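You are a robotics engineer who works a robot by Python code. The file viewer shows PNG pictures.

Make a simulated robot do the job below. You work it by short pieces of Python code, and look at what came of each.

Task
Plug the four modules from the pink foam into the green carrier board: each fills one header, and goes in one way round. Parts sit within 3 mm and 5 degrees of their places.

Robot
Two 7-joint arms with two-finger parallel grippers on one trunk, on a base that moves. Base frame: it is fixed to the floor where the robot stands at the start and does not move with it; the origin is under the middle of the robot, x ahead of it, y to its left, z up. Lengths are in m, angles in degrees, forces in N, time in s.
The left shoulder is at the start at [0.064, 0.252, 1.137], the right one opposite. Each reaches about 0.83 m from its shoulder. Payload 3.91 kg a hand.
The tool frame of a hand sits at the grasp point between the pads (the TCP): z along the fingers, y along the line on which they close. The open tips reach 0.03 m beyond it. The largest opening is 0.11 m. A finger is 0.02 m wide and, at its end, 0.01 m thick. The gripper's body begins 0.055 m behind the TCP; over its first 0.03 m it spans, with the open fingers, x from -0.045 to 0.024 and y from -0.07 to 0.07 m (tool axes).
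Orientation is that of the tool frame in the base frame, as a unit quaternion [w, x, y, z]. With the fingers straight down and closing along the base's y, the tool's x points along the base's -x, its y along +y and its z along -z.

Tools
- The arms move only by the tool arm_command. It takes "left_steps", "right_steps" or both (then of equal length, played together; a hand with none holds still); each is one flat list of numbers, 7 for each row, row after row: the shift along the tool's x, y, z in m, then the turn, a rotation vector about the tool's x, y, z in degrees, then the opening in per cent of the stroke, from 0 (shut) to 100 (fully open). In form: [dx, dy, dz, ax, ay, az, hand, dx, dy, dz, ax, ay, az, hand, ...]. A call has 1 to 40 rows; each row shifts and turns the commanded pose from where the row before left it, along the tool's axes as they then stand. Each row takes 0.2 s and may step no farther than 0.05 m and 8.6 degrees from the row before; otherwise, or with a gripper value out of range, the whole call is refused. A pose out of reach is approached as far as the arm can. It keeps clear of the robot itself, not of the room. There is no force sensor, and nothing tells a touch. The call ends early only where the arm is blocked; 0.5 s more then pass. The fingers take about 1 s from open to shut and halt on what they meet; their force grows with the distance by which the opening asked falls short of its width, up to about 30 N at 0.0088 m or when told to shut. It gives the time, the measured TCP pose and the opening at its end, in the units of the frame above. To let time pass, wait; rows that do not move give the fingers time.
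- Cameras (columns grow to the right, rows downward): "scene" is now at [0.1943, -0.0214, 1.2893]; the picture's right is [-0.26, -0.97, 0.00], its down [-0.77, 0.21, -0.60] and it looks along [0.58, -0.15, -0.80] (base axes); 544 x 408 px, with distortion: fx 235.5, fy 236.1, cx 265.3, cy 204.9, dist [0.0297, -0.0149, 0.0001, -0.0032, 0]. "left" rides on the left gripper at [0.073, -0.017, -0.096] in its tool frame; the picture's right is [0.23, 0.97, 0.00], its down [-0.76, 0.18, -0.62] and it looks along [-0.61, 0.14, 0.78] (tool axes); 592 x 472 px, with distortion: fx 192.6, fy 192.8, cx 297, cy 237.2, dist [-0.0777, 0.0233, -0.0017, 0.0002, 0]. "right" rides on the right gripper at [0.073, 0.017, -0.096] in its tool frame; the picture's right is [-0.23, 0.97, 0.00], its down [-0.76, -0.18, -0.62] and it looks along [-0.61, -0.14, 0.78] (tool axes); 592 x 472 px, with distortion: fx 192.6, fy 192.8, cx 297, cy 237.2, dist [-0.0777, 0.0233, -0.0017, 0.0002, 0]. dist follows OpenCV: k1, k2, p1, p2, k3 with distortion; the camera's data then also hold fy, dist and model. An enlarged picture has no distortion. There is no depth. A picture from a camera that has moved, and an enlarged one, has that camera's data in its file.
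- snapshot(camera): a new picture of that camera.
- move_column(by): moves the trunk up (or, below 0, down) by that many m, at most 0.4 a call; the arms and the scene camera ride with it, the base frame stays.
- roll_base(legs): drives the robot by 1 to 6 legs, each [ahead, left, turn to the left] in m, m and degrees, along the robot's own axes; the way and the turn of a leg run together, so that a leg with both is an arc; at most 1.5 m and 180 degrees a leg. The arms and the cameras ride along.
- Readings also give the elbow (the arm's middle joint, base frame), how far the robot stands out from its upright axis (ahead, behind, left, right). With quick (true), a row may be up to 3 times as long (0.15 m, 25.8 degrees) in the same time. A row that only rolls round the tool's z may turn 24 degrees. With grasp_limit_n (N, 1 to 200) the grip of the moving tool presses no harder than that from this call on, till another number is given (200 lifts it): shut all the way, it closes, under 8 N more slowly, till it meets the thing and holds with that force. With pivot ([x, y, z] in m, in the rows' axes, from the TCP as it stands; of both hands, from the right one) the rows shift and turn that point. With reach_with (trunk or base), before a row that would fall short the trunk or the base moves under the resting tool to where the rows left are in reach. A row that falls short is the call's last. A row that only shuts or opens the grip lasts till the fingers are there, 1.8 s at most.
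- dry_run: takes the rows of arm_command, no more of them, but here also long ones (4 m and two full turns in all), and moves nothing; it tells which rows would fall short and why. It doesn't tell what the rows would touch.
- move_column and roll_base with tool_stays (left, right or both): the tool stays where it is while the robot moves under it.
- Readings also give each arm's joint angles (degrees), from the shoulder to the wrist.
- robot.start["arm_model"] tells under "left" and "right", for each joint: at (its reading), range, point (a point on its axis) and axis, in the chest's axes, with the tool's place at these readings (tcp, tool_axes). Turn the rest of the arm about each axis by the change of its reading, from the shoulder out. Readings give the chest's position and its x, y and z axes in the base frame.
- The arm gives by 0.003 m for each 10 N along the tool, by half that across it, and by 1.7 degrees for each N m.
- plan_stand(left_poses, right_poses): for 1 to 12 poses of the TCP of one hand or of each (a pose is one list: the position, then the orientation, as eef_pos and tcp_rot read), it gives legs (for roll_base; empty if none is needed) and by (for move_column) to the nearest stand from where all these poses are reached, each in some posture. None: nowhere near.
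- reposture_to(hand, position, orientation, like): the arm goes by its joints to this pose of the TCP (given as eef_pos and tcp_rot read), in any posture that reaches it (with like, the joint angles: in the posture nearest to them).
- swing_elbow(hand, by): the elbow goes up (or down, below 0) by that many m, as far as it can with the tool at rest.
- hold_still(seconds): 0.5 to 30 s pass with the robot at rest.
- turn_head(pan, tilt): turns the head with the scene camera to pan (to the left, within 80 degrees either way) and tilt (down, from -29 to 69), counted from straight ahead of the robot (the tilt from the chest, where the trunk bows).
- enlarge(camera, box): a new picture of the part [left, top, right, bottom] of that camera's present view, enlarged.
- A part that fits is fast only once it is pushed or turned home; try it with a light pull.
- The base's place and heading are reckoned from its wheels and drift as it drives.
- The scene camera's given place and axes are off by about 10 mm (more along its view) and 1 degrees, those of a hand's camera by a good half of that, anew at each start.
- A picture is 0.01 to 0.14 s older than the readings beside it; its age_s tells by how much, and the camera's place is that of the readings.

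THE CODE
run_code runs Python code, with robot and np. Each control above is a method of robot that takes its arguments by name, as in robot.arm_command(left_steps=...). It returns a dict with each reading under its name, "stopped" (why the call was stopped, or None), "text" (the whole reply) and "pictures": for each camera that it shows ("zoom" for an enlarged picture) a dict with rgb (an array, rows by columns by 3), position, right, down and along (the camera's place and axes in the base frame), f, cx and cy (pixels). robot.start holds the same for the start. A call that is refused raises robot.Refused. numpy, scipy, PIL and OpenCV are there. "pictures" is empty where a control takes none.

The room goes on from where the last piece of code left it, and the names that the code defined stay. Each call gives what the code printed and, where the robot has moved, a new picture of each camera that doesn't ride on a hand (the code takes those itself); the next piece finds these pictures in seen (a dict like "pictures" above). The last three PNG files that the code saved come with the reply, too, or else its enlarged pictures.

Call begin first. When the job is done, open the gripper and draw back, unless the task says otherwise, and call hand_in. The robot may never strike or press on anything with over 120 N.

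Request:
begin()

```text
The code runs in /workdir/runs/start0.
time: 0.0
left_eef_pos: [0.4168, 0.1122, 1.1295]
left_tcp_rot: [0.001, -0.002, 1.0, 0.0]
left_opening: 0.1099
left_joint angles: [133.8, 31.4, -77.5, 108.8, 111.3, -104.8, 82.0]
left_elbow: [0.349, 0.3989, 1.2303]
right_eef_pos: [0.3623, -0.2332, 1.1218]
right_tcp_rot: [0.0, 0.0, 1.0, 0.0]
right_opening: 0.1099
right_joint angles: [12.1, 140.5, 34.8, 125.5, -43.3, 71.5, -129.9]
right_elbow: [0.1591, -0.4501, 1.3902]
trunk travel left (down, up): [-0.4, 0.114]
robot x, y, heading: [-0.0019, -0.0005, 0.2]
stands out: [0.463, 0.291, 0.467, 0.528]
chest position: [0.0454, 0.0001, 1.1457]
chest axes: [[0.8926, 0.0, -0.4508], [0.0, 1.0, 0.0], [0.4508, 0.0, 0.8926]]
head pan, tilt: [-15.0, 53.2]
at 0 s; pictures: scene
```

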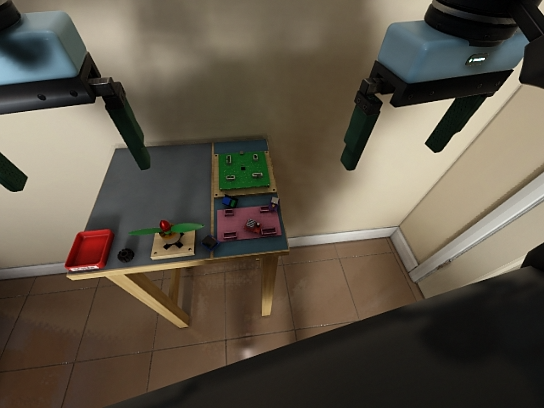

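```python
import pprint
from PIL import Image
print({k:v for k,v in robot.start.items() if k not in('pictures','text')})
s=robot.start['pictures']['scene']
print({k:v for k,v in s.items() if k!='rgb'})
z=robot.enlarge(camera='scene',box=[195,135,305,255])
print({k:v for k,v in z['pictures']['zoom'].items() if k!='rgb'}, z['pictures']['zoom']['rgb'].shape)
Image.fromarray(z['pictures']['zoom']['rgb']).save('a.png')
for c in ['left','right']:
    r=robot.snapshot(camera=c)
    p=r['pictures'][c]
    print({k:v for k,v in p.items() if k!='rgb'})
    Image.fromarray(p['rgb']).save(c+'.png')
```

```text
{'stopped': None, 'time': 0.0, 'left_eef_pos': [0.4168, 0.1122, 1.1295], 'left_tcp_rot': [0.001, -0.002, 1.0, 0.0], 'left_opening': 0.1099, 'left_joint angles': [133.8, 31.4, -77.5, 108.8, 111.3, -104.8, 82.0], 'left_elbow': [0.349, 0.3989, 1.2303], 'right_eef_pos': [0.3623, -0.2332, 1.1218], 'right_tcp_rot': [0.0, 0.0, 1.0, 0.0], 'right_opening': 0.1099, 'right_joint angles': [12.1, 140.5, 34.8, 125.5, -43.3, 71.5, -129.9], 'right_elbow': [0.1591, -0.4501, 1.3902], 'trunk travel left (down, up)': [-0.4, 0.114], 'robot x, y, heading': [-0.0019, -0.0005, 0.2], 'stands out': [0.463, 0.291, 0.467, 0.528], 'chest position': [0.0454, 0.0001, 1.1457], 'chest axes': [[0.8926, 0.0, -0.4508], [0.0, 1.0, 0.0], [0.4508, 0.0, 0.8926]], 'head pan, tilt': [-15.0, 53.2], 'arm_model': {'left': {'at': [133.8, 31.36, -77.54, 108.83, 111.3, -104.75, 81.96], 'range': [[-66.0, 170.0], [-23.0, 147.0], [-147.0, 147.0], [2.0, 144.0], [-164.0, 164.0], [-115.0, 115.0], [-172.0, 172.0]], 'point': [[0.02, 0.182, 0.0], [0.02, 0.252, 0.0], [0.0815, 0.304, 0.059], [0.2317, 0.4002, 0.2119], [0.2519, 0.3128, 0.2621], [0.2534, 0.1128, 0.3225], [0.2781, 0.1128, 0.2734]], 'axis': [[0.0, -1.0, 0.0], [-0.6921, 0.0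, 0.7218], [-0.6164, -0.5204, -0.591], [0.7568, -0.1843, -0.6271], [-0.0068, 0.9572, -0.2895], [-0.8838, -0.1412, -0.446], [-0.4506, 0.0007, 0.8927]], 'slides': [False, False, False, False, False, False, False], 'tcp': [0.339, 0.1127, 0.1529], 'tool_axes': [[-0.8927, -0.0014, -0.4506], [-0.0009, 1.0, -0.0013], [0.4506, -0.0007, -0.8927]]}, 'right': {'at': [12.08, 140.53, 34.85, 125.45, -43.25, 71.49, -129.87], 'range': [[-66.0, 170.0], [-23.0, 147.0], [-147.0, 147.0], [2.0, 144.0], [-164.0, 164.0], [-115.0, 115.0], [-172.0, 172.0]], 'point': [[0.02, -0.182, 0.0], [0.02, -0.252, 0.0], [0.0039, -0.3155, 0.0754], [-0.012, -0.4503, 0.267], [0.0641, -0.3866, 0.2938], [0.2073, -0.2345, 0.292], [0.2321, -0.2345, 0.2429]], 'axis': [[0.0, -1.0, 0.0], [-0.9779, 0.0, -0.2093], [-0.1616, -0.6356, 0.7549], [-0.6679, 0.6335, 0.3905], [0.6855, 0.728, -0.0087], [-0.685, 0.6409, -0.3464], [0.4514, 0.0003, -0.8923]], 'slides': [False, False, False, False, False, False, False], 'tcp': [0.2931, -0.2344, 0.1225], 'tool_axes': [[-0.8923, -0.0003, -0.4514], [-0.0004, 1.0, 0.0001], [0.4514, 0.0003, -0.8923]]}}}
{'position': array([ 0.1943, -0.0214,  1.2893]), 'right': array([-0.2585, -0.966 ,  0.    ]), 'down': array([-0.7735,  0.207 , -0.599 ]), 'along': array([ 0.5786, -0.1549, -0.8008]), 'f': 235.5, 'cx': 265.3, 'cy': 204.9, 'fy': 236.1, 'dist': array([ 0.0297, -0.0149,  0.0001, -0.0032,  0.    ]), 'model': 'radial', 'age_s': 0.022}
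{'position': array([ 0.1943, -0.0214,  1.2893]), 'right': array([-0.2585, -0.966 ,  0.    ]), 'down': array([-0.7735,  0.207 , -0.599 ]), 'along': array([ 0.5786, -0.1549, -0.8008]), 'f': 807.5, 'cx': 323.6, 'cy': 238.3, 'age_s': 0.022} (410, 544, 3)
{'position': array([0.3446, 0.0968, 1.226 ]), 'right': array([-2.297e-01,  9.732e-01, -8.000e-04]), 'down': array([0.7611, 0.1803, 0.6231]), 'along': array([ 0.6066,  0.1426, -0.7821]), 'f': 192.6, 'cx': 297.0, 'cy': 237.2, 'fy': 192.8, 'dist': array([-0.0777,  0.0233, -0.0017,  0.0002,  0.    ]), 'model': 'radial', 'age_s': 0.03}
{'position': array([ 0.29  , -0.2174,  1.2185]), 'right': array([2.262e-01, 9.741e-01, 3.000e-04]), 'down': array([ 0.7606, -0.1768,  0.6247]), 'along': array([ 0.6086, -0.141 , -0.7809]), 'f': 192.6, 'cx': 297.0, 'cy': 237.2, 'fy': 192.8, 'dist': array([-0.0777,  0.0233, -0.0017,  0.0002,  0.    ]), 'model': 'radial', 'age_s': 0.039}
at 0 s; pictures: a.png, left.png, right.png
```

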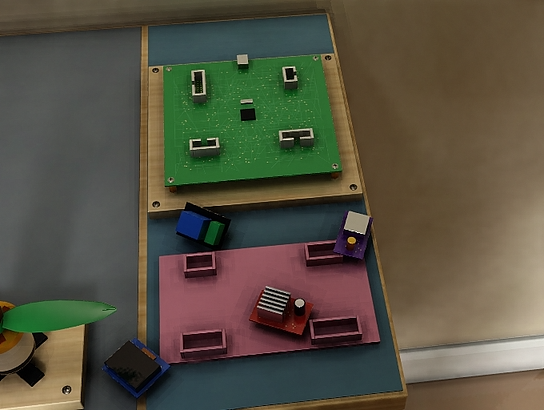

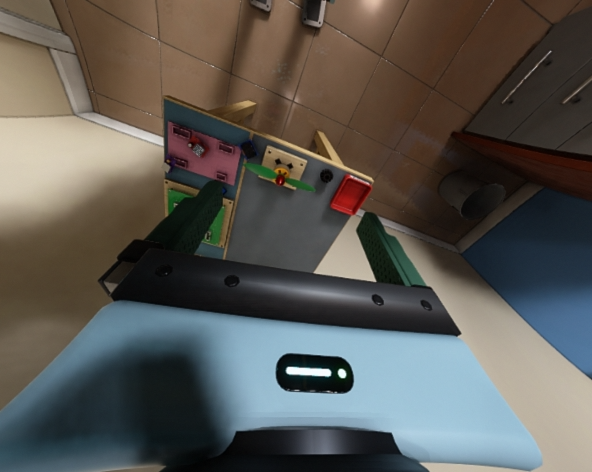

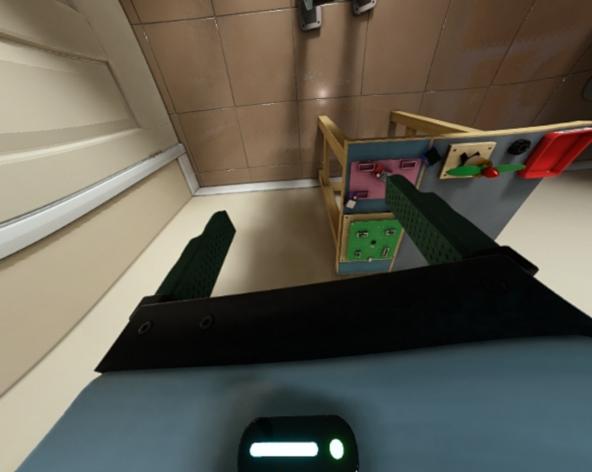

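```python
import cv2
from scipy.spatial.transform import Rotation as Rot
def save(p,name,scale=1,rot=False):
    a=p['rgb'] if isinstance(p,dict) else p
    if rot: a=a[::-1,::-1]
    im=Image.fromarray(np.ascontiguousarray(a))
    if scale!=1: im=im.resize((int(im.width*scale),int(im.height*scale)),Image.BICUBIC)
    im.save(name)
def zoom(cam,box):
    return robot.enlarge(camera=cam,box=[int(b) for b in box])['pictures']['zoom']
def ray(p,u,v):
    f=p['f'];fy=p.get('fy',f)
    if 'dist' in p:
        K=np.array([[f,0,p['cx']],[0,fy,p['cy']],[0,0,1.]])
        x,y=cv2.undistortPointsIter(np.array([[[u,v]]],float),K,np.array(p['dist'],float),None,None,(cv2.TERM_CRITERIA_COUNT,50,0))[0,0]
    else: x,y=(u-p['cx'])/f,(v-p['cy'])/fy
    d=np.array(p['along'])+x*np.array(p['right'])+y*np.array(p['down'])
    return np.array(p['position']),d/np.linalg.norm(d)
def onz(p,u,v,z):
    o,d=ray(p,u,v); return o+d*(z-o[2])/d[2]
def proj(p,X):
    X=np.atleast_2d(X)-np.array(p['position'])
    c=np.stack([X@p['right'],X@p['down'],X@p['along']],1)
    f=p['f'];fy=p.get('fy',f)
    K=np.array([[f,0,p['cx']],[0,fy,p['cy']],[0,0,1.]])
    uv,_=cv2.projectPoints(c,np.zeros(3),np.zeros(3),K,np.array(p.get('dist',np.zeros(5)),float))
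    return uv[:,0]
def tri(obs):
    A=np.zeros((3,3));b=np.zeros(3);rs=[]
    for p,u,v in obs:
        o,d=ray(p,u,v);M=np.eye(3)-np.outer(d,d);A+=M;b+=M@o;rs.append((o,M))
    X=np.linalg.solve(A,b)
    return X,[float(np.linalg.norm(M@(X-o))) for o,M in rs]
z1=zoom('scene',[212,145,280,196]);z2=zoom('scene',[198,190,288,255])
zr=zoom('right',[330,140,450,280])
save(z1,'a.png',1.5);save(z2,'b.png',1.5);save(zr,'c.png',1.5)
print(z1['rgb'].shape,z2['rgb'].shape,zr['rgb'].shape)
```

```text
(410, 544, 3) (410, 544, 3) (476, 592, 3)
at 0 s; pictures: a.png, b.png, c.png
```

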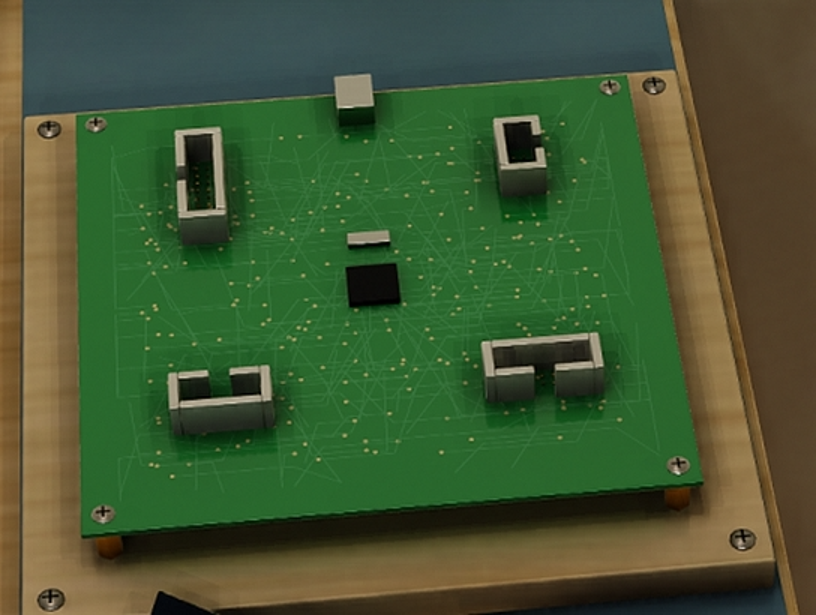

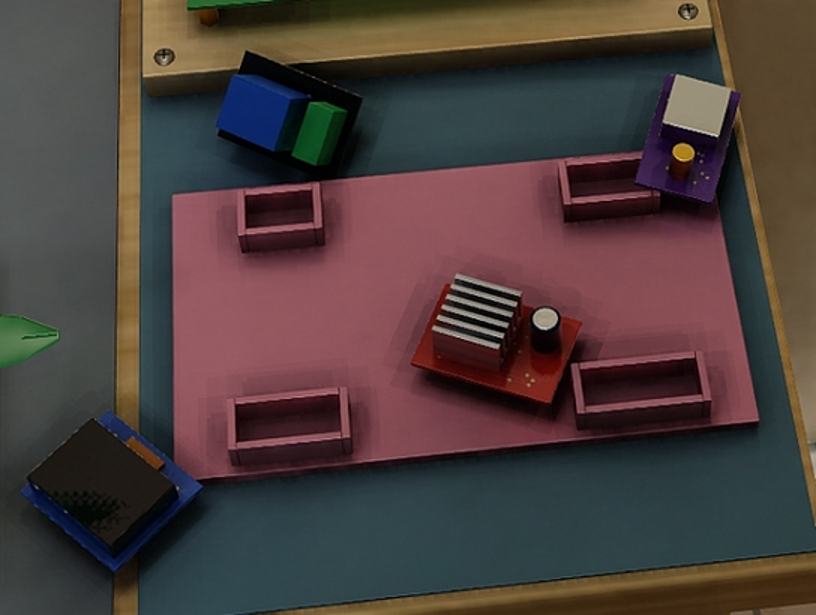

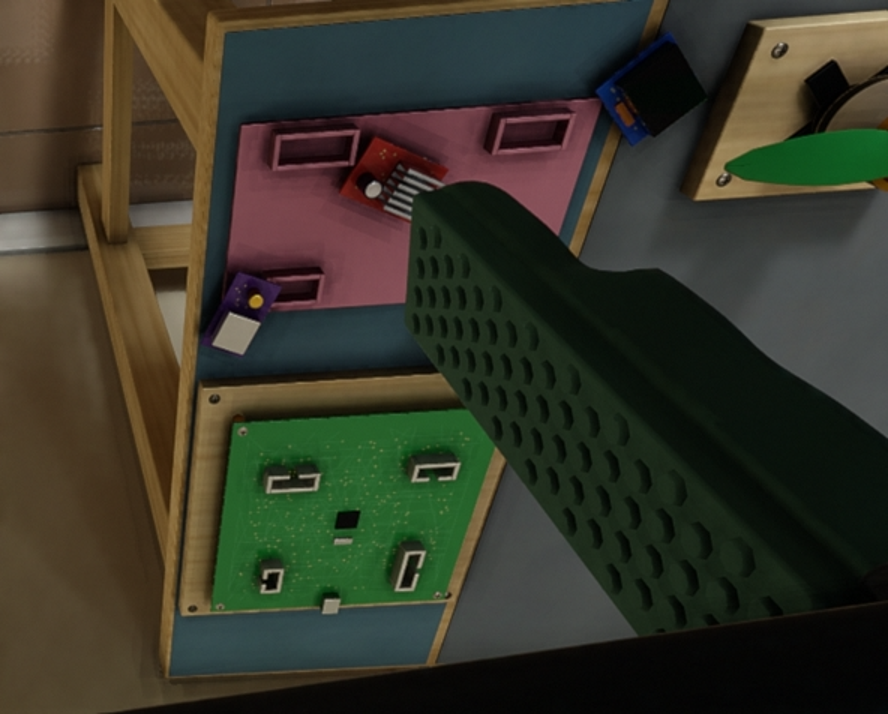

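```python
def S(p,u,v,s=1.5): return (p,(u+.5)/s-.5,(v+.5)/s-.5)
print('wood near right',tri([S(z1,742,539),S(zr,214,398)]))
print('wood far right',tri([S(z1,654,85),S(zr,192,608)]))
print('pcb near right',tri([S(z1,678,465),S(zr,243,431)]))
print('pcb far right',tri([S(z1,610,87),S(zr,220,606)]))
print('chip',tri([S(z1,372,283),S(zr,347,520)]))
print('yellow',tri([S(z2,682,153),S(zr,256,301)]))
print('cap',tri([S(z2,545,318),S(zr,373,189)]))
print('foam nr',tri([S(z2,758,422),S(zr,241,125)]))
print('blue corner',tri([S(z2,202,488),S(zr,597,92)]))
```

```text
wood near right (array([ 0.58578172, -0.15205358,  0.80000089]), [0.0042212870254475735, 0.0042212870254477374])
wood far right (array([ 0.75370801, -0.17612411,  0.78828076]), [0.003085797185002201, 0.0030857971850022222])
pcb near right (array([ 0.600661  , -0.14070768,  0.81276171]), [0.0036948042868180744, 0.003694804286818383])
pcb far right (array([ 0.73903658, -0.16030274,  0.80365815]), [0.0027705480747548757, 0.0027705480747548957])
chip (array([ 0.67678469, -0.08601242,  0.81173405]), [0.0030102077264774463, 0.003010207726477531])
yellow (array([ 0.52251761, -0.13177716,  0.81872171]), [0.004216855233339118, 0.004216855233339127])
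cap (array([ 0.47632601, -0.08217007,  0.82577353]), [0.004287787606221508, 0.004287787606221493])
foam nr (array([ 0.44516039, -0.13091845,  0.80304834]), [0.0047678165108890926, 0.004767816510889065])
blue corner (array([0.45953434, 0.01042352, 0.81314417]), [0.002889313566195096, 0.002889313566195052])
at 0 s; pictures: none, as the robot has not moved
```

```python
def q2R(q): return Rot.from_quat([q[1],q[2],q[3],q[0]])
def R2q(R):
    q=R.as_quat(); return [float(q[3]),float(q[0]),float(q[1]),float(q[2])]
R0=q2R([0,0,1,0])
def Rd(yaw=0,pitch=0,roll=0):
    # yaw about base z; pitch>0: fingers lean toward tool -x (forward at yaw 0)
    return Rot.from_euler('z',yaw,degrees=True)*Rot.from_euler('y',-pitch,degrees=True)*Rot.from_euler('x',roll,degrees=True)*R0
print(Rd(0,30).as_matrix().round(2))
pl=robot.snapshot(camera='left')['pictures']['left'];pr=robot.snapshot(camera='right')['pictures']['right']
for p,uv in [(pl,(314,27)),(pl,(260,10)),(pr,(310,29)),(pr,(364,12)),(s,(182,325)),(s,(266,315))]:
    print(onz(p,*uv,0.0).round(3),onz(p,*uv,0.05).round(3))
poses=[[x,y,0.85]+R2q(Rd(yaw)) for x,y in [(0.46,0.04),(0.47,-0.08),(0.72,-0.04),(0.72,-0.14),(0.63,-0.12)] for yaw in (0,90)]
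r=robot.plan_stand(right_poses=poses);print(r['text'])
r=robot.plan_stand(left_poses=poses);print(r['text'])
```

```text
[[-0.87  0.    0.5 ]
 [ 0.    1.    0.  ]
 [-0.5   0.   -0.87]]
[0.104 0.117 0.   ] [0.114 0.117 0.05 ]
[ 0.11  -0.125  0.   ] [ 0.12  -0.116  0.05 ]
[ 0.09  -0.111  0.   ] [ 0.098 -0.115  0.05 ]
[0.093 0.126 0.   ] [0.101 0.112 0.05 ]
[0.522 0.313 0.   ] [0.509 0.3   0.05 ]
[ 0.456 -0.096  0.   ] [ 0.446 -0.093  0.05 ]
legs: [[0.15, 0.075, 0.0]]
by: -0.1
legs: [[0.15, -0.3, 0.0]]
by: 0.0
at 0 s; pictures: scene
```

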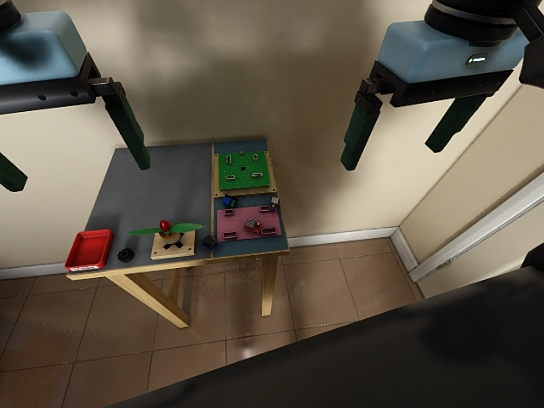

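```python
r=robot.roll_base(legs=[[0.15,0.06,0]]);print(r['text'])
r=robot.move_column(by=-0.08);print(r['text'])
st=r
```

```text
time: 2.0
left_eef_pos: [0.569, 0.1711, 1.1297]
left_tcp_rot: [-0.001, 0.002, 1.0, 0.001]
left_opening: 0.1099
left_joint angles: [133.8, 31.4, -77.5, 108.8, 111.3, -104.8, 82.0]
left_elbow: [0.5043, 0.4598, 1.2289]
right_eef_pos: [0.5135, -0.1761, 1.1229]
right_tcp_rot: [0.001, 0.001, 1.0, 0.0]
right_opening: 0.1099
right_joint angles: [12.1, 140.5, 34.8, 125.5, -43.3, 71.5, -129.9]
right_elbow: [0.3063, -0.3896, 1.3886]
trunk travel left (down, up): [-0.4, 0.114]
robot x, y, heading: [0.151, 0.0626, -0.1]
stands out: [0.463, 0.291, 0.467, 0.528]
chest position: [0.1976, 0.0592, 1.146]
chest axes: [[0.8928, -0.0021, -0.4504], [0.0025, 1.0, 0.0002], [0.4504, -0.0013, 0.8928]]
head pan, tilt: [-15.0, 53.2]
time: 3.6
left_eef_pos: [0.5698, 0.1731, 1.0494]
left_tcp_rot: [0.0, 0.002, 1.0, 0.0]
left_opening: 0.1099
left_joint angles: [128.0, 28.3, -62.7, 111.7, 106.8, -115.3, 88.5]
left_elbow: [0.533, 0.445, 1.1]
right_eef_pos: [0.5139, -0.1747, 1.0447]
right_tcp_rot: [0.002, 0.0, 1.0, 0.0]
right_opening: 0.1099
right_joint angles: [11.9, 132.8, 45.3, 128.1, -48.7, 78.2, -121.7]
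right_elbow: [0.3347, -0.4213, 1.2763]
trunk travel left (down, up): [-0.32, 0.194]
robot x, y, heading: [0.1512, 0.0626, -0.1]
stands out: [0.472, 0.312, 0.459, 0.559]
chest position: [0.2117, 0.0614, 1.0685]
chest axes: [[0.8432, -0.0021, -0.5376], [0.0025, 1.0, -0.0001], [0.5376, -0.0013, 0.8432]]
head pan, tilt: [-15.0, 53.2]
at 4 s; pictures: scene
```

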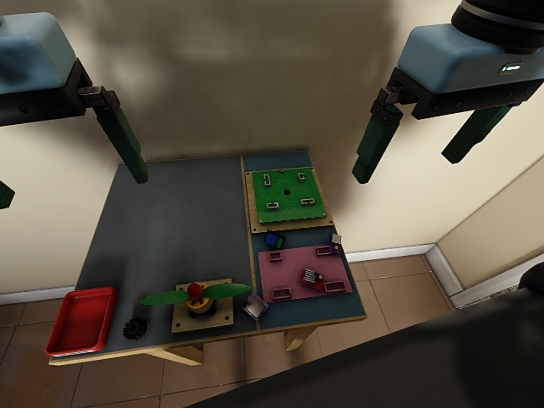

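```python
GRIP={'left':100,'right':100}
def upd(r):
    global st
    if 'right_eef_pos' in r: st=r
    return r
def pose(h,r=None):
    r=r or st
    return np.array(r[h+'_eef_pos']),q2R(r[h+'_tcp_rot'])
def rows(p0,Ra,p1,Rb,g,ds=0.04,da=7.5,n=None):
    p1=np.array(p1,float)
    rv=(Ra.inv()*Rb).as_rotvec(degrees=True)
    if n is None: n=max(1,int(np.ceil(np.linalg.norm(p1-p0)/ds)),int(np.ceil(np.linalg.norm(rv)/da)))
    out=[];R=Ra
    for i in range(n):
        d=R.inv().apply((p1-p0)/n)
        out+=[float(x) for x in d]+[float(x) for x in rv/n]+[float(g)]
        R=R*Rot.from_rotvec(rv/n,degrees=True)
    return out
def dry(h,p,R):
    p0,Ra=pose(h)
    return robot.dry_run(**{h+'_steps':rows(p0,Ra,p,R,GRIP[h])})['text']
def go(h,p=None,R=None,g=None,ds=0.04,da=7.5,quiet=False,**kw):
    p0,Ra=pose(h)
    if p is None:p=p0
    if R is None:R=Ra
    if g is not None: GRIP[h]=g
    rs=rows(p0,Ra,p,R,GRIP[h],ds,da)
    for i in range(0,len(rs),280):
        r=upd(robot.arm_command(**{h+'_steps':rs[i:i+280]},**kw))
        if r['stopped']: print('STOPPED',r['stopped']);break
    p2,R2=pose(h)
    if not quiet: print(h,'at',p2.round(4),'err mm',((p2-np.array(p))*1000).round(1),'rot err',(R2*R.inv()).as_rotvec(degrees=True).round(2),'open',r[h+'_opening'],'J',r[h+'_joint angles'])
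    return r
def snap(c):
    r=upd(robot.snapshot(camera=c));p=r['pictures'][c]
    if c!='scene': p['tcp']=pose(c)
    return p
z1=zoom('scene',[245,160,340,232]);z2=zoom('scene',[240,222,360,322])
save(z1,'a.png',1.5);save(z2,'b.png',1.5)
print(dry('right',[0.55,-0.08,0.93],Rd(0)))
r=robot.snapshot(camera='right');print(r['text']); print(r.keys())
```

```text
every row is in reach
taken
dict_keys(['stopped', 'text', 'taken', 'pictures'])
at 4 s; pictures: scene, a.png, b.png
```

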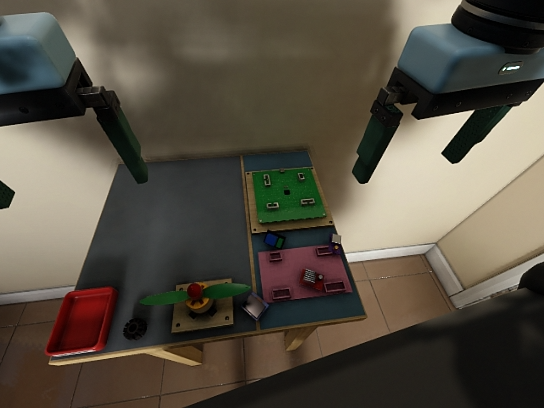

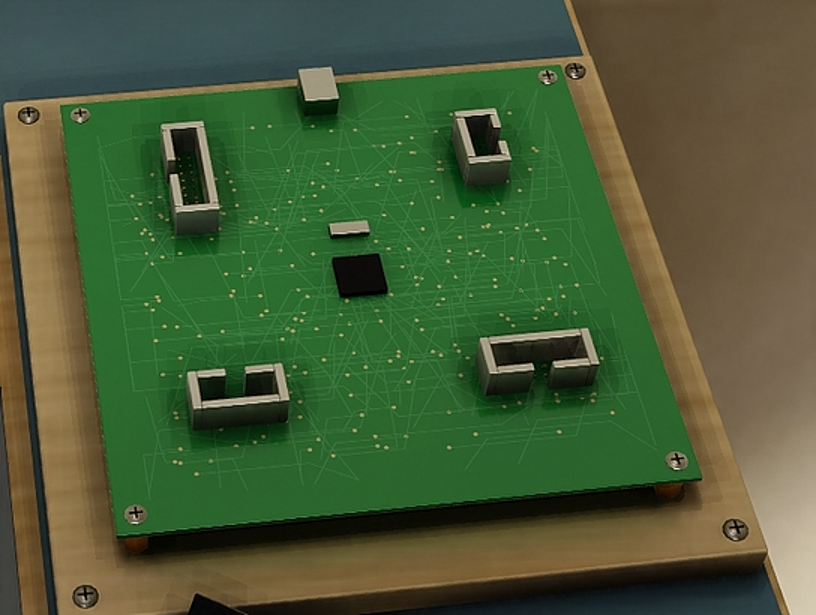

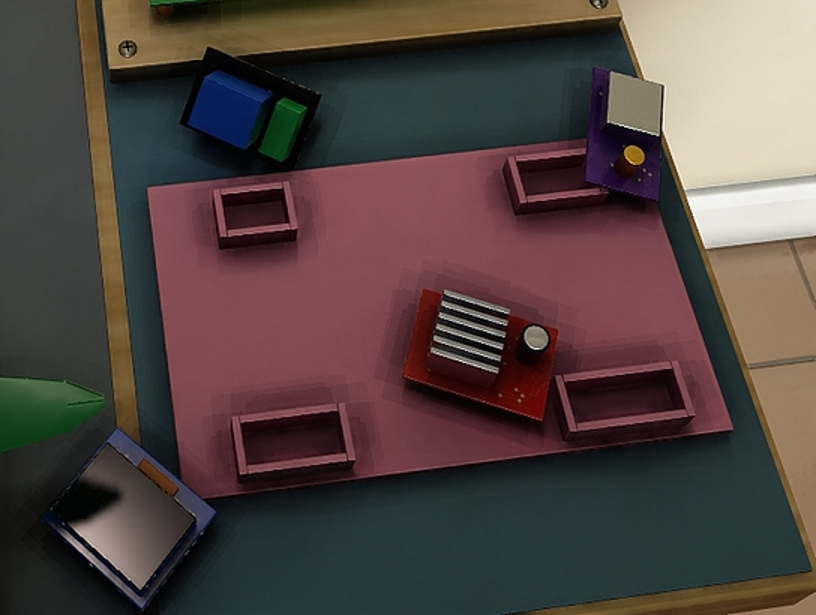

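```python
go('right',[0.53,-0.07,0.92],Rd(0))
p=snap('right');save(p,'a.png',1.5,rot=True)
def zat(cam,X,half,p=None):
    p=p or snap(cam)
    u,v=proj(p,X)[0]
    H,W=p['rgb'].shape[:2]
    hw=half;hh=half*H/W
    u=min(max(u,hw),W-hw);v=min(max(v,hh),H-hh)
    z=zoom(cam,[round(u-hw),round(v-hh),round(u+hw),round(v+hh)])
    if cam!='scene': z['tcp']=pose(cam)
    z['cam']=cam
    return z
z=zat('right',[0.49,-0.05,0.80],130,p);save(z,'b.png',1.5,rot=True)
```

```text
right at [ 0.5291 -0.0694  0.9183] err mm [-0.9  0.6 -1.7] rot err [ 0.   -0.11  0.  ] open 0.1099 J [-22.8, 146.5, 63.0, 129.4, -70.7, 68.1, -94.7]
at 5 s; pictures: scene, a.png, b.png
```

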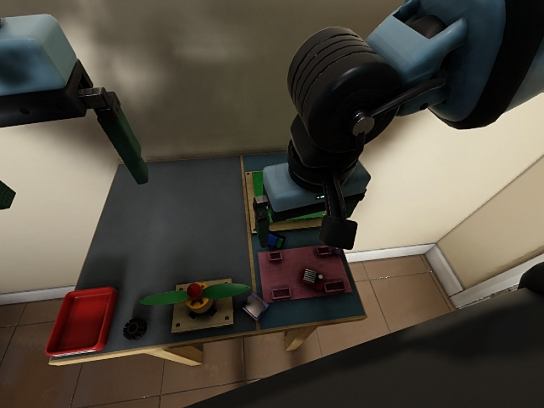

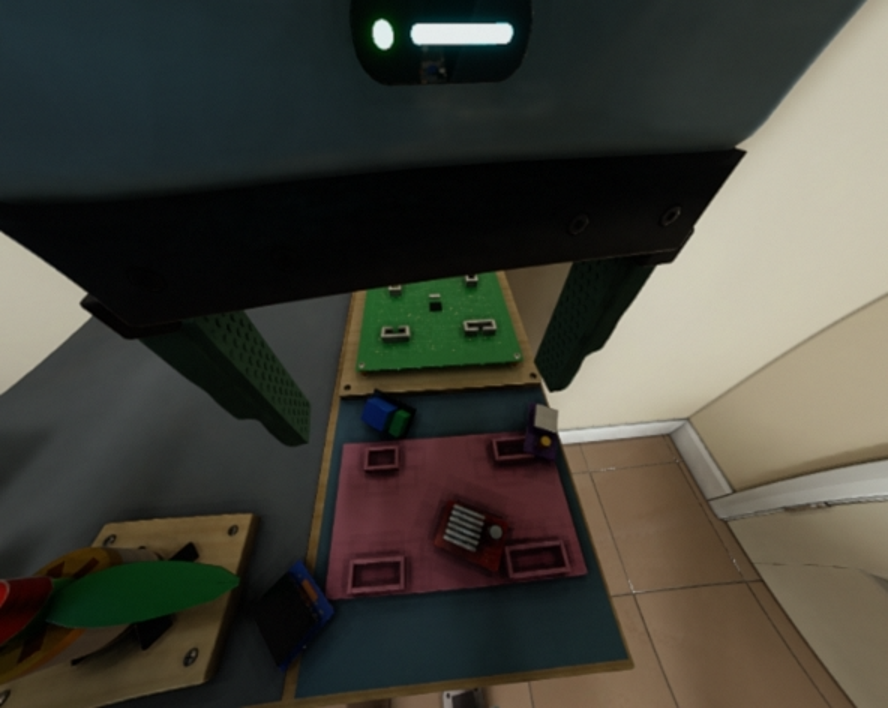

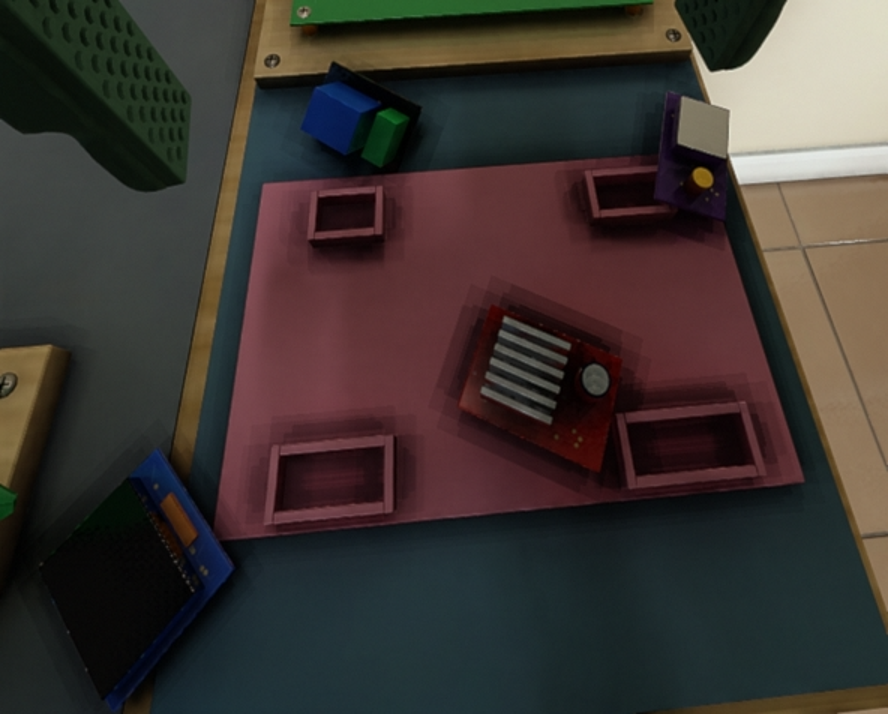

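```python
BC=np.array([0.665,-0.085,0.805])
cal=[]
def view(h,pos,R,X=BC,half=110):
    t=dry(h,pos,R)
    if not t.startswith('every'): print('skip',pos,t);return None
    go(h,pos,R)
    upd(robot.hold_still(seconds=0.5))
    p=snap(h);z=zat(h,X,half,p);z['full']=p;z['J']=st[h+'_joint angles']
    return z
for pos,R in [([0.66,-0.085,0.92],Rd(0)),([0.68,-0.06,0.90],Rd(40)),([0.665,-0.06,0.90],Rd(85))]:
    z=view('right',pos,R)
    if z: cal.append(z)
for i,z in enumerate(cal[-3:]): save(z,'abc'[i]+'.png',1.5,rot=True)
```

```text
right at [ 0.6607 -0.0867  0.9188] err mm [ 0.7 -1.7 -1.2] rot err [ 0.11  0.69 -0.11] open 0.1099 J [-38.4, 146.7, 73.4, 102.1, -74.9, 81.4, -114.8]
skip [0.68, -0.06, 0.9] right hand would fall short: row 3, 4, 5, 6 (row 3: joint 2 at its end (1 is at the shoulder); short by 0.008 m and 7.0 degrees; another posture of the arm reaches the last pose; with reach_with the robot looks for a place from which the rows are in reach)
skip [0.665, -0.06, 0.9] right hand would fall short: row 6, 7, 9, 11, 12 (row 6: joint 2 at its end (1 is at the shoulder); short by 0.003 m and 4.0 degrees; another posture of the arm reaches the last pose; with reach_with the robot looks for a place from which the rows are in reach)
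at 7 s; pictures: scene, a.png
```

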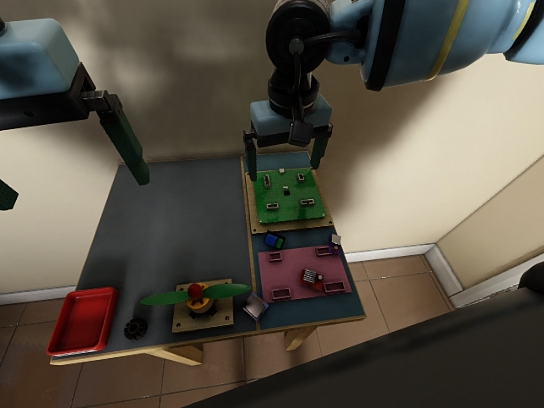

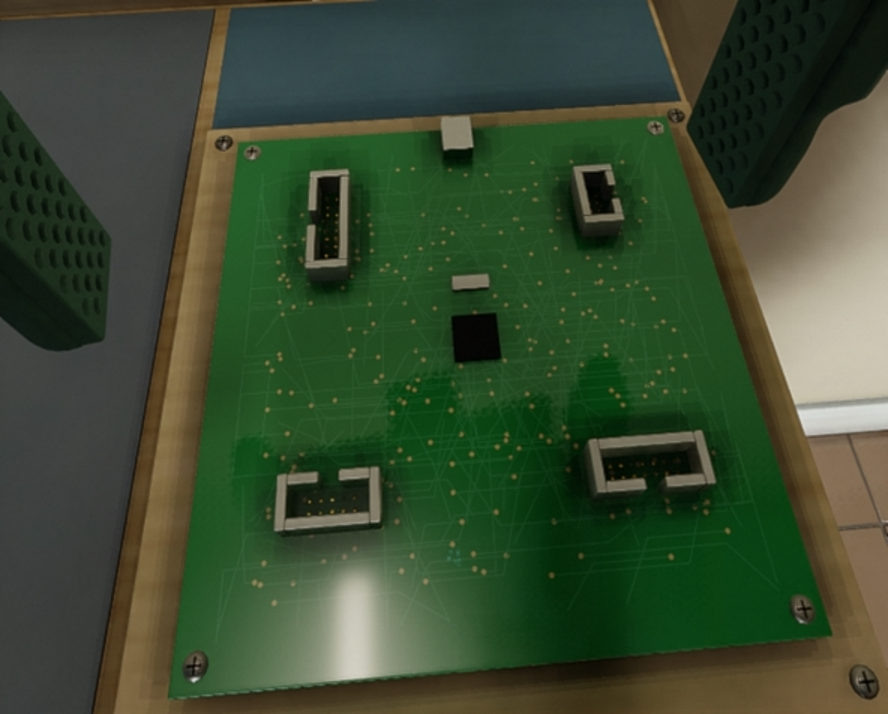

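```python
print(st['right_elbow'],st['chest position'],st['chest axes'])
AM=robot.start['arm_model']
def fk(h,J,r=None):
    r=r or st;m=AM[h]
    T=np.eye(4);pts=[]
    for i in range(7):
        a=np.array(m['axis'][i]);a/=np.linalg.norm(a);pt=np.array(m['point'][i])
        pts.append(T[:3,:3]@pt+T[:3,3])
        Ri=Rot.from_rotvec(a*np.radians(J[i]-m['at'][i])).as_matrix()
        Ti=np.eye(4);Ti[:3,:3]=Ri;Ti[:3,3]=pt-Ri@pt
        T=T@Ti
    C=np.array(r['chest axes']).T;c=np.array(r['chest position'])
    p=C@(T[:3,:3]@np.array(m['tcp'])+T[:3,3])+c
    R=C@T[:3,:3]@np.array(m['tool_axes']).T
    return p,Rot.from_matrix(R),[C@x+c for x in pts]
p,R,pts=fk('right',st['right_joint angles']);print(p,R2q(R),np.round(pts,3))
from scipy.optimize import least_squares
def iks(h,p,R,n=40,seed=0):
    rg=np.array(AM[h]['range']);rng=np.random.default_rng(seed);out=[]
    mid=rg.mean(1);hw=(rg[:,1]-rg[:,0])/2
    def f(J,w):
        q,Q,_=fk(h,J);return np.r_[(q-p)*1000,(Q*R.inv()).as_rotvec(degrees=True)*3,w*((J-mid)/hw)**4]
    for k in range(n):
        J=mid+hw*rng.uniform(-.8,.8,7)
        s_=least_squares(f,J,args=(3,),bounds=(rg[:,0],rg[:,1]),max_nfev=60)
        if np.linalg.norm(s_.fun[:6])<1 and not any(np.abs(s_.x-o).max()<8 for o in out): out.append(s_.x)
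    for o in out: print(o.round(0),'margin',(hw-abs(o-mid)).min().round(0),'elbow',fk(h,o)[2][3].round(2))
    return out
import time;t=time.time()
iks('right',np.array([0.66,-0.085,0.88]),Rd(0),12);print(time.time()-t)
iks('right',np.array([0.47,-0.05,0.85]),Rd(0),12);print(time.time()-t)
```

```text
[0.5042, -0.3523, 1.1485] [0.2124, 0.0602, 1.0706] [[0.8444, -0.0021, -0.5357], [0.0025, 1.0, 0.0], [0.5357, -0.0013, 0.8444]]
[ 0.66055425 -0.08629615  0.91914014] [-0.0036344162822105485, 0.0007199499516633609, 0.9999931343813665, 6.229353828607548e-05] [[ 0.229 -0.122  1.06 ]
 [ 0.229 -0.192  1.06 ]
 [ 0.307 -0.247  1.087]
 [ 0.508 -0.351  1.149]
 [ 0.576 -0.274  1.141]
 [ 0.662 -0.086  1.109]
 [ 0.661 -0.086  1.054]]
[129.  35. -97. 103.  95. -86.  68.] margin 29.0 elbow [ 0.52 -0.36  1.09]
[ -44.  146.   74.  103.  -81.   79. -113.] margin 1.0 elbow [ 0.51 -0.35  1.12]
[ 130.   35.  -98.  103.  -85.   85. -112.] margin 30.0 elbow [ 0.52 -0.36  1.09]
[-44. 146.  74. 103.  99. -80.  67.] margin 1.0 elbow [ 0.51 -0.35  1.12]
1.7974510192871094
[127.  34. -99. 139.  88. -83. 105.] margin 5.0 elbow [ 0.52 -0.35  1.08]
[-49. 147.  77. 139. -91.  79. -75.] margin 0.0 elbow [ 0.52 -0.35  1.1 ]
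[128.  33. -99. 139. -92.  82. -75.] margin 5.0 elbow [ 0.52 -0.35  1.08]
[-49. 147.  77. 139.  89. -79. 105.] margin 0.0 elbow [ 0.52 -0.35  1.1 ]
3.390808343887329
at 7 s; pictures: none, as the robot has not moved
```

```python
print(onz(s,398,237,0).round(2),onz(s,425,300,0).round(2),onz(s,290,246,0).round(2))
go('right',[0.58,-0.17,1.03],Rd(0))
sol=iks('right',np.array([0.58,-0.17,1.03]),Rd(0),12)
```

```text
[ 0.67 -1.    0.  ] [ 0.31 -0.92  0.  ] [ 0.79 -0.34  0.  ]
right at [ 0.5806 -0.17    1.0302] err mm [0.6 0.  0.2] rot err [ 0.34  0.   -0.11] open 0.1099 J [-24.0, 128.7, 79.1, 116.7, -64.4, 94.6, -115.5]
[ -13.  131.   65.  117.  -60.   87. -119.] margin 16.0 elbow [ 0.41 -0.43  1.22]
[ 146.   52.  -89.  117.  -68.  101. -113.] margin 14.0 elbow [ 0.44 -0.44  1.15]
[ 146.   52.  -89.  117.  112. -101.   67.] margin 14.0 elbow [ 0.44 -0.44  1.15]
[-13. 131.  66. 117. 120. -88.  61.] margin 16.0 elbow [ 0.41 -0.43  1.22]
at 8 s; pictures: scene
```

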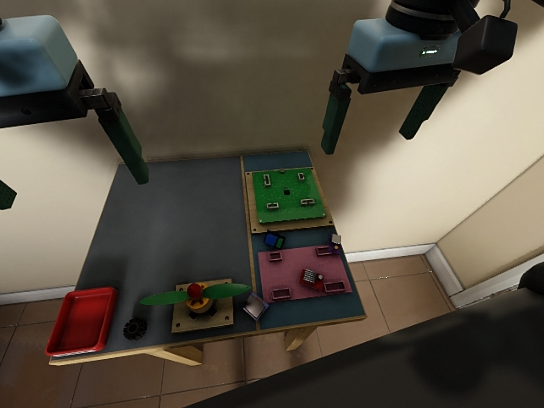

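```python
Ja=np.array(st['right_joint angles']);Jb=np.array([146,52,-89,117,-68,101,-113.])
ok=True
for a in np.linspace(0,1,9):
    p,R,pts=fk('right',Ja+(Jb-Ja)*a);print(p.round(2),pts[3].round(2),pts[5].round(2))
    if p[0]>0.72 or p[2]<0.95: ok=False
if ok:
    r=upd(robot.reposture_to(hand='right',position=[0.58,-0.17,1.03],orientation=R2q(Rd(0)),like=list(Jb)));print(r['text'])
```

```text
[ 0.58 -0.17  1.03] [ 0.42 -0.43  1.18] [ 0.58 -0.17  1.22]
[ 0.57 -0.26  1.05] [ 0.35 -0.47  1.2 ] [ 0.56 -0.26  1.24]
[ 0.55 -0.34  1.05] [ 0.28 -0.5   1.18] [ 0.54 -0.34  1.24]
[ 0.53 -0.37  1.03] [ 0.25 -0.52  1.13] [ 0.52 -0.4   1.22]
[ 0.54 -0.36  1.01] [ 0.25 -0.52  1.07] [ 0.52 -0.41  1.19]
[ 0.55 -0.31  0.99] [ 0.3  -0.52  1.04] [ 0.54 -0.39  1.17]
[ 0.57 -0.25  0.99] [ 0.36 -0.5   1.04] [ 0.57 -0.33  1.17]
[ 0.58 -0.2   1.01] [ 0.41 -0.47  1.08] [ 0.59 -0.25  1.19]
[ 0.58 -0.17  1.03] [ 0.44 -0.44  1.15] [ 0.58 -0.17  1.22]
time: 15.5
left_eef_pos: [0.5699, 0.1734, 1.0488]
left_tcp_rot: [-0.001, 0.002, 1.0, 0.0]
left_opening: 0.1099
left_joint angles: [127.7, 28.2, -62.7, 111.7, 106.6, -115.4, 88.5]
left_elbow: [0.5382, 0.4451, 1.0984]
right_eef_pos: [0.5811, -0.1687, 1.03]
right_tcp_rot: [0.0, -0.002, 1.0, -0.001]
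right_opening: 0.1099
right_joint angles: [148.9, 51.6, -91.9, 116.8, -66.8, 99.3, -113.6]
right_elbow: [0.4353, -0.435, 1.1585]
trunk travel left (down, up): [-0.32, 0.194]
robot x, y, heading: [0.1512, 0.0626, -0.1]
stands out: [0.477, 0.312, 0.458, 0.559]
chest position: [0.2127, 0.0601, 1.0691]
chest axes: [[0.8433, -0.0022, -0.5375], [0.0025, 1.0, -0.0002], [0.5375, -0.0012, 0.8433]]
head pan, tilt: [-15.0, 53.2]
at 15 s; pictures: scene
```

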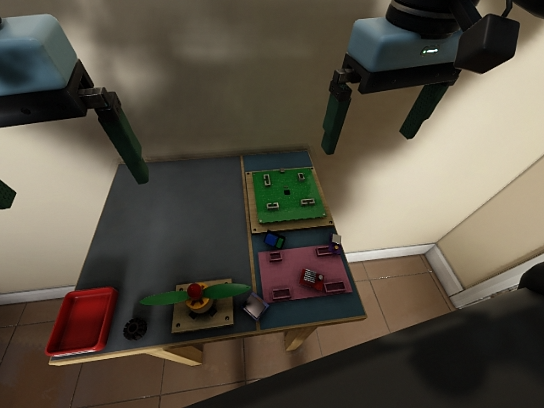

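```python
for pos,R in [([0.66,-0.085,0.92],Rd(0)),([0.67,-0.075,0.90],Rd(-40)),([0.665,-0.085,0.90],Rd(-85)),([0.665,-0.085,0.90],Rd(-135)),([0.665,-0.085,0.90],Rd(-175))]:
    z=view('right',pos,R)
    if z: cal.append(z)
for i,z in enumerate(cal[-3:]): save(z,'abc'[i]+'.png',1.5,rot=True)
```

```text
right at [ 0.6588 -0.0867  0.9172] err mm [-1.2 -1.7 -2.8] rot err [0.   0.11 0.  ] open 0.1099 J [136.7, 34.6, -99.5, 102.9, -78.9, 86.1, -113.3]
right at [ 0.6705 -0.0746  0.9031] err mm [0.5 0.4 3.1] rot err [-0.32  0.12  0.01] open 0.1099 J [136.9, 31.4, -102.5, 99.6, -78.8, 83.6, -73.8]
right at [ 0.6658 -0.0861  0.8973] err mm [ 0.8 -1.1 -2.7] rot err [ 0.01 -0.16 -0.06] open 0.1099 J [139.8, 33.1, -106.3, 102.1, -77.5, 80.5, -29.3]
right at [ 0.6643 -0.083   0.902 ] err mm [-0.7  2.   2. ] rot err [-0.11 -0.04  0.18] open 0.1099 J [141.6, 32.5, -108.6, 102.1, -76.0, 79.0, 20.4]
right at [ 0.6641 -0.0862  0.8996] err mm [-0.9 -1.2 -0.4] rot err [ 0.    0.   -0.53] open 0.1099 J [143.2, 32.0, -111.4, 101.9, -74.6, 77.0, 60.2]
at 27 s; pictures: scene, a.png, b.png, c.png
```

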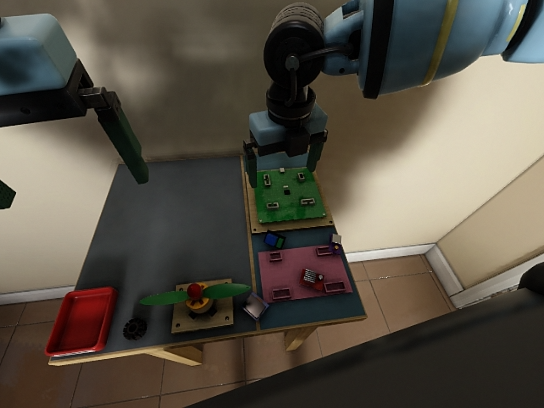

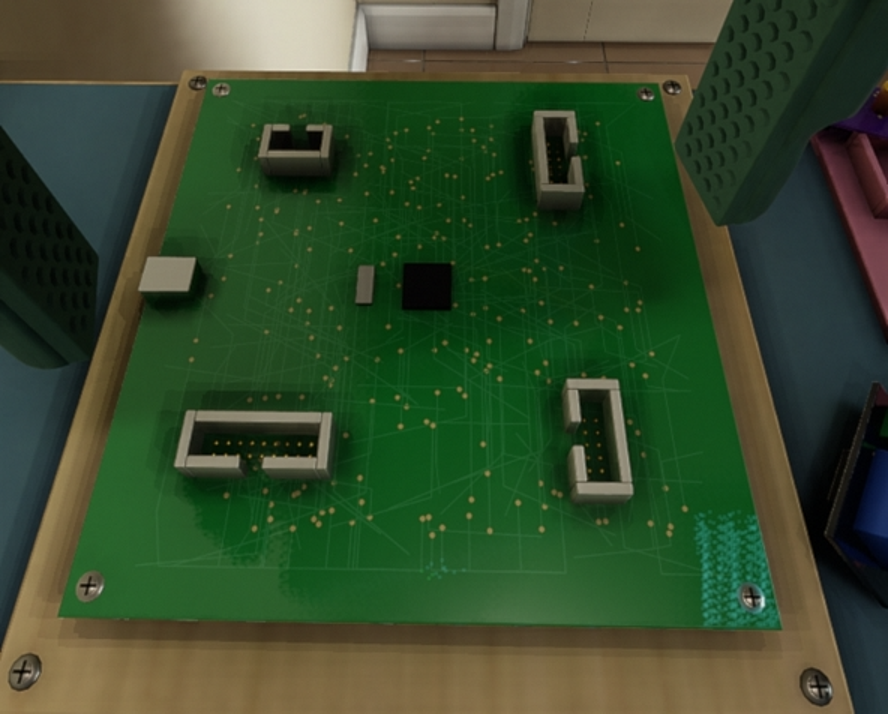

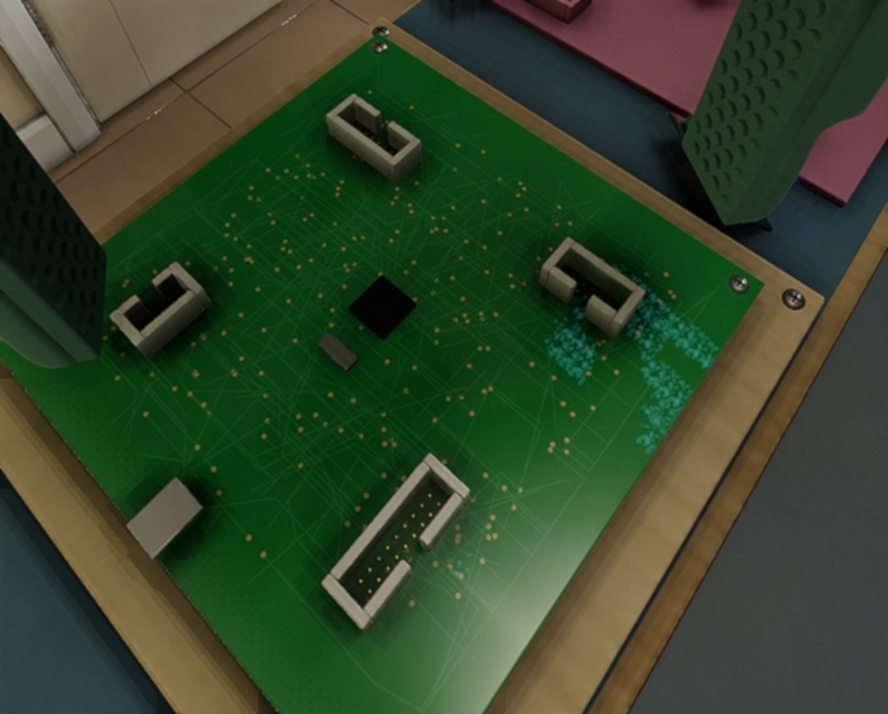

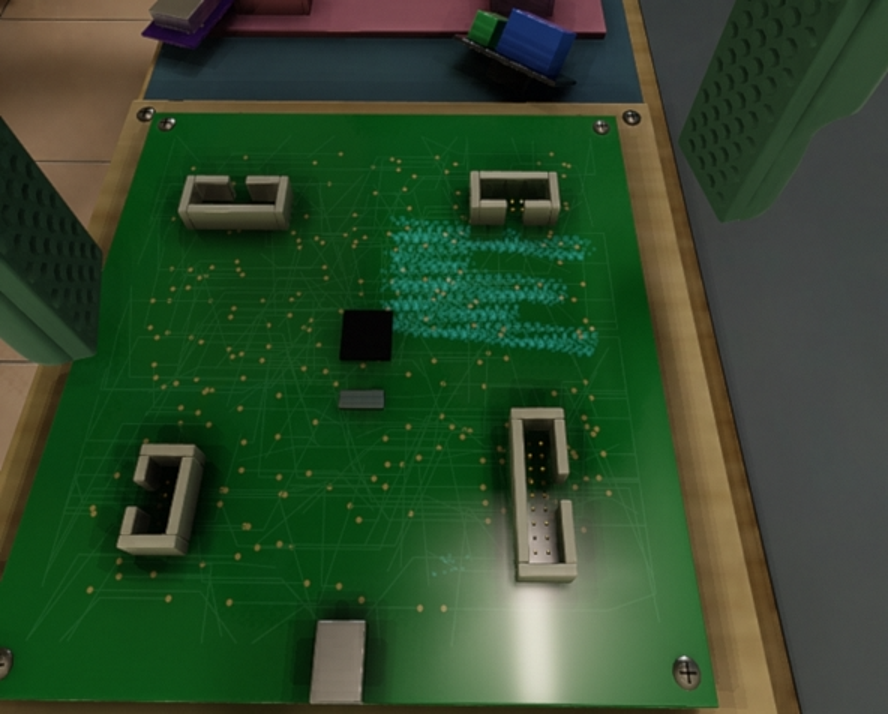

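```python
for pos,R in [([0.665,-0.085,0.93],Rd(-90,20)),([0.665,-0.12,0.93],Rd(-90,-20)),([0.665,-0.085,0.93],Rd(-45,0,18)),([0.66,-0.085,0.93],Rd(0,25)),([0.66,-0.085,0.93],Rd(30,0,-15))]:
    z=view('right',pos,R)
    if z: cal.append(z)
def vias(z):
    a=z['rgb'].astype(np.float32)
    r=cv2.GaussianBlur(a[...,0],(0,0),0.9)-cv2.GaussianBlur(a[...,0],(0,0),3.0)
    bg=cv2.medianBlur(z['rgb'],11).astype(np.float32)
    green=(bg[...,1]>bg[...,0]*1.35)&(bg[...,1]>bg[...,2]*1.35)&(bg[...,1]>25)
    green=cv2.erode(green.astype(np.uint8),np.ones((5,5)))>0
    mx=(r==cv2.dilate(r,np.ones((5,5))))&(r>7)&green&(a[...,0]>a[...,2]*1.25)&(a[...,0]>0.6*a[...,1])
    out=[]
    for v,u in zip(*np.nonzero(mx)):
        if min(u,v)<4 or u>a.shape[1]-5 or v>a.shape[0]-5: continue
        w=np.clip(r[v-2:v+3,u-2:u+3]-0.3*r[v,u],0,None);yy,xx=np.mgrid[-2:3,-2:3]
        out.append([u+(w*xx).sum()/w.sum(),v+(w*yy).sum()/w.sum()])
    return np.array(out)
for z in cal: z['v']=vias(z)
print([len(z['v']) for z in cal])
a=cal[3]['rgb'].copy()
for u,v in cal[3]['v']: cv2.circle(a,(int(round(u)),int(round(v))),4,(255,0,0),1)
save(a,'a.png',1.5)
```

```text
right at [ 0.6666 -0.0847  0.9308] err mm [1.6 0.3 0.8] rot err [0.13 0.1  0.56] open 0.1099 J [143.3, 22.2, -108.5, 96.2, -78.9, 96.8, -21.4]
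right at [ 0.6638 -0.12    0.9291] err mm [-1.2  0.  -0.9] rot err [ 0.36 -0.19  0.13] open 0.1099 J [134.6, 48.7, -97.1, 104.9, -70.3, 73.2, -36.3]
right at [ 0.665  -0.085   0.9295] err mm [ 0.   0.  -0.5] rot err [-0.25  0.13 -0.25] open 0.1099 J [135.9, 43.5, -98.3, 113.0, -88.0, 71.2, -65.0]
right at [ 0.6587 -0.0853  0.9307] err mm [-1.3 -0.3  0.7] rot err [0.09 0.18 0.14] open 0.1099 J [140.9, 38.8, -103.9, 120.7, -103.4, 77.2, -96.1]
right at [ 0.6611 -0.0834  0.9296] err mm [ 1.1  1.6 -0.4] rot err [ 0.3  -0.26  0.34] open 0.1099 J [142.7, 28.3, -105.9, 105.3, -85.2, 89.8, -136.2]
[199, 206, 218, 213, 199, 179, 196, 132, 187, 206, 201]
at 39 s; pictures: scene, a.png
```

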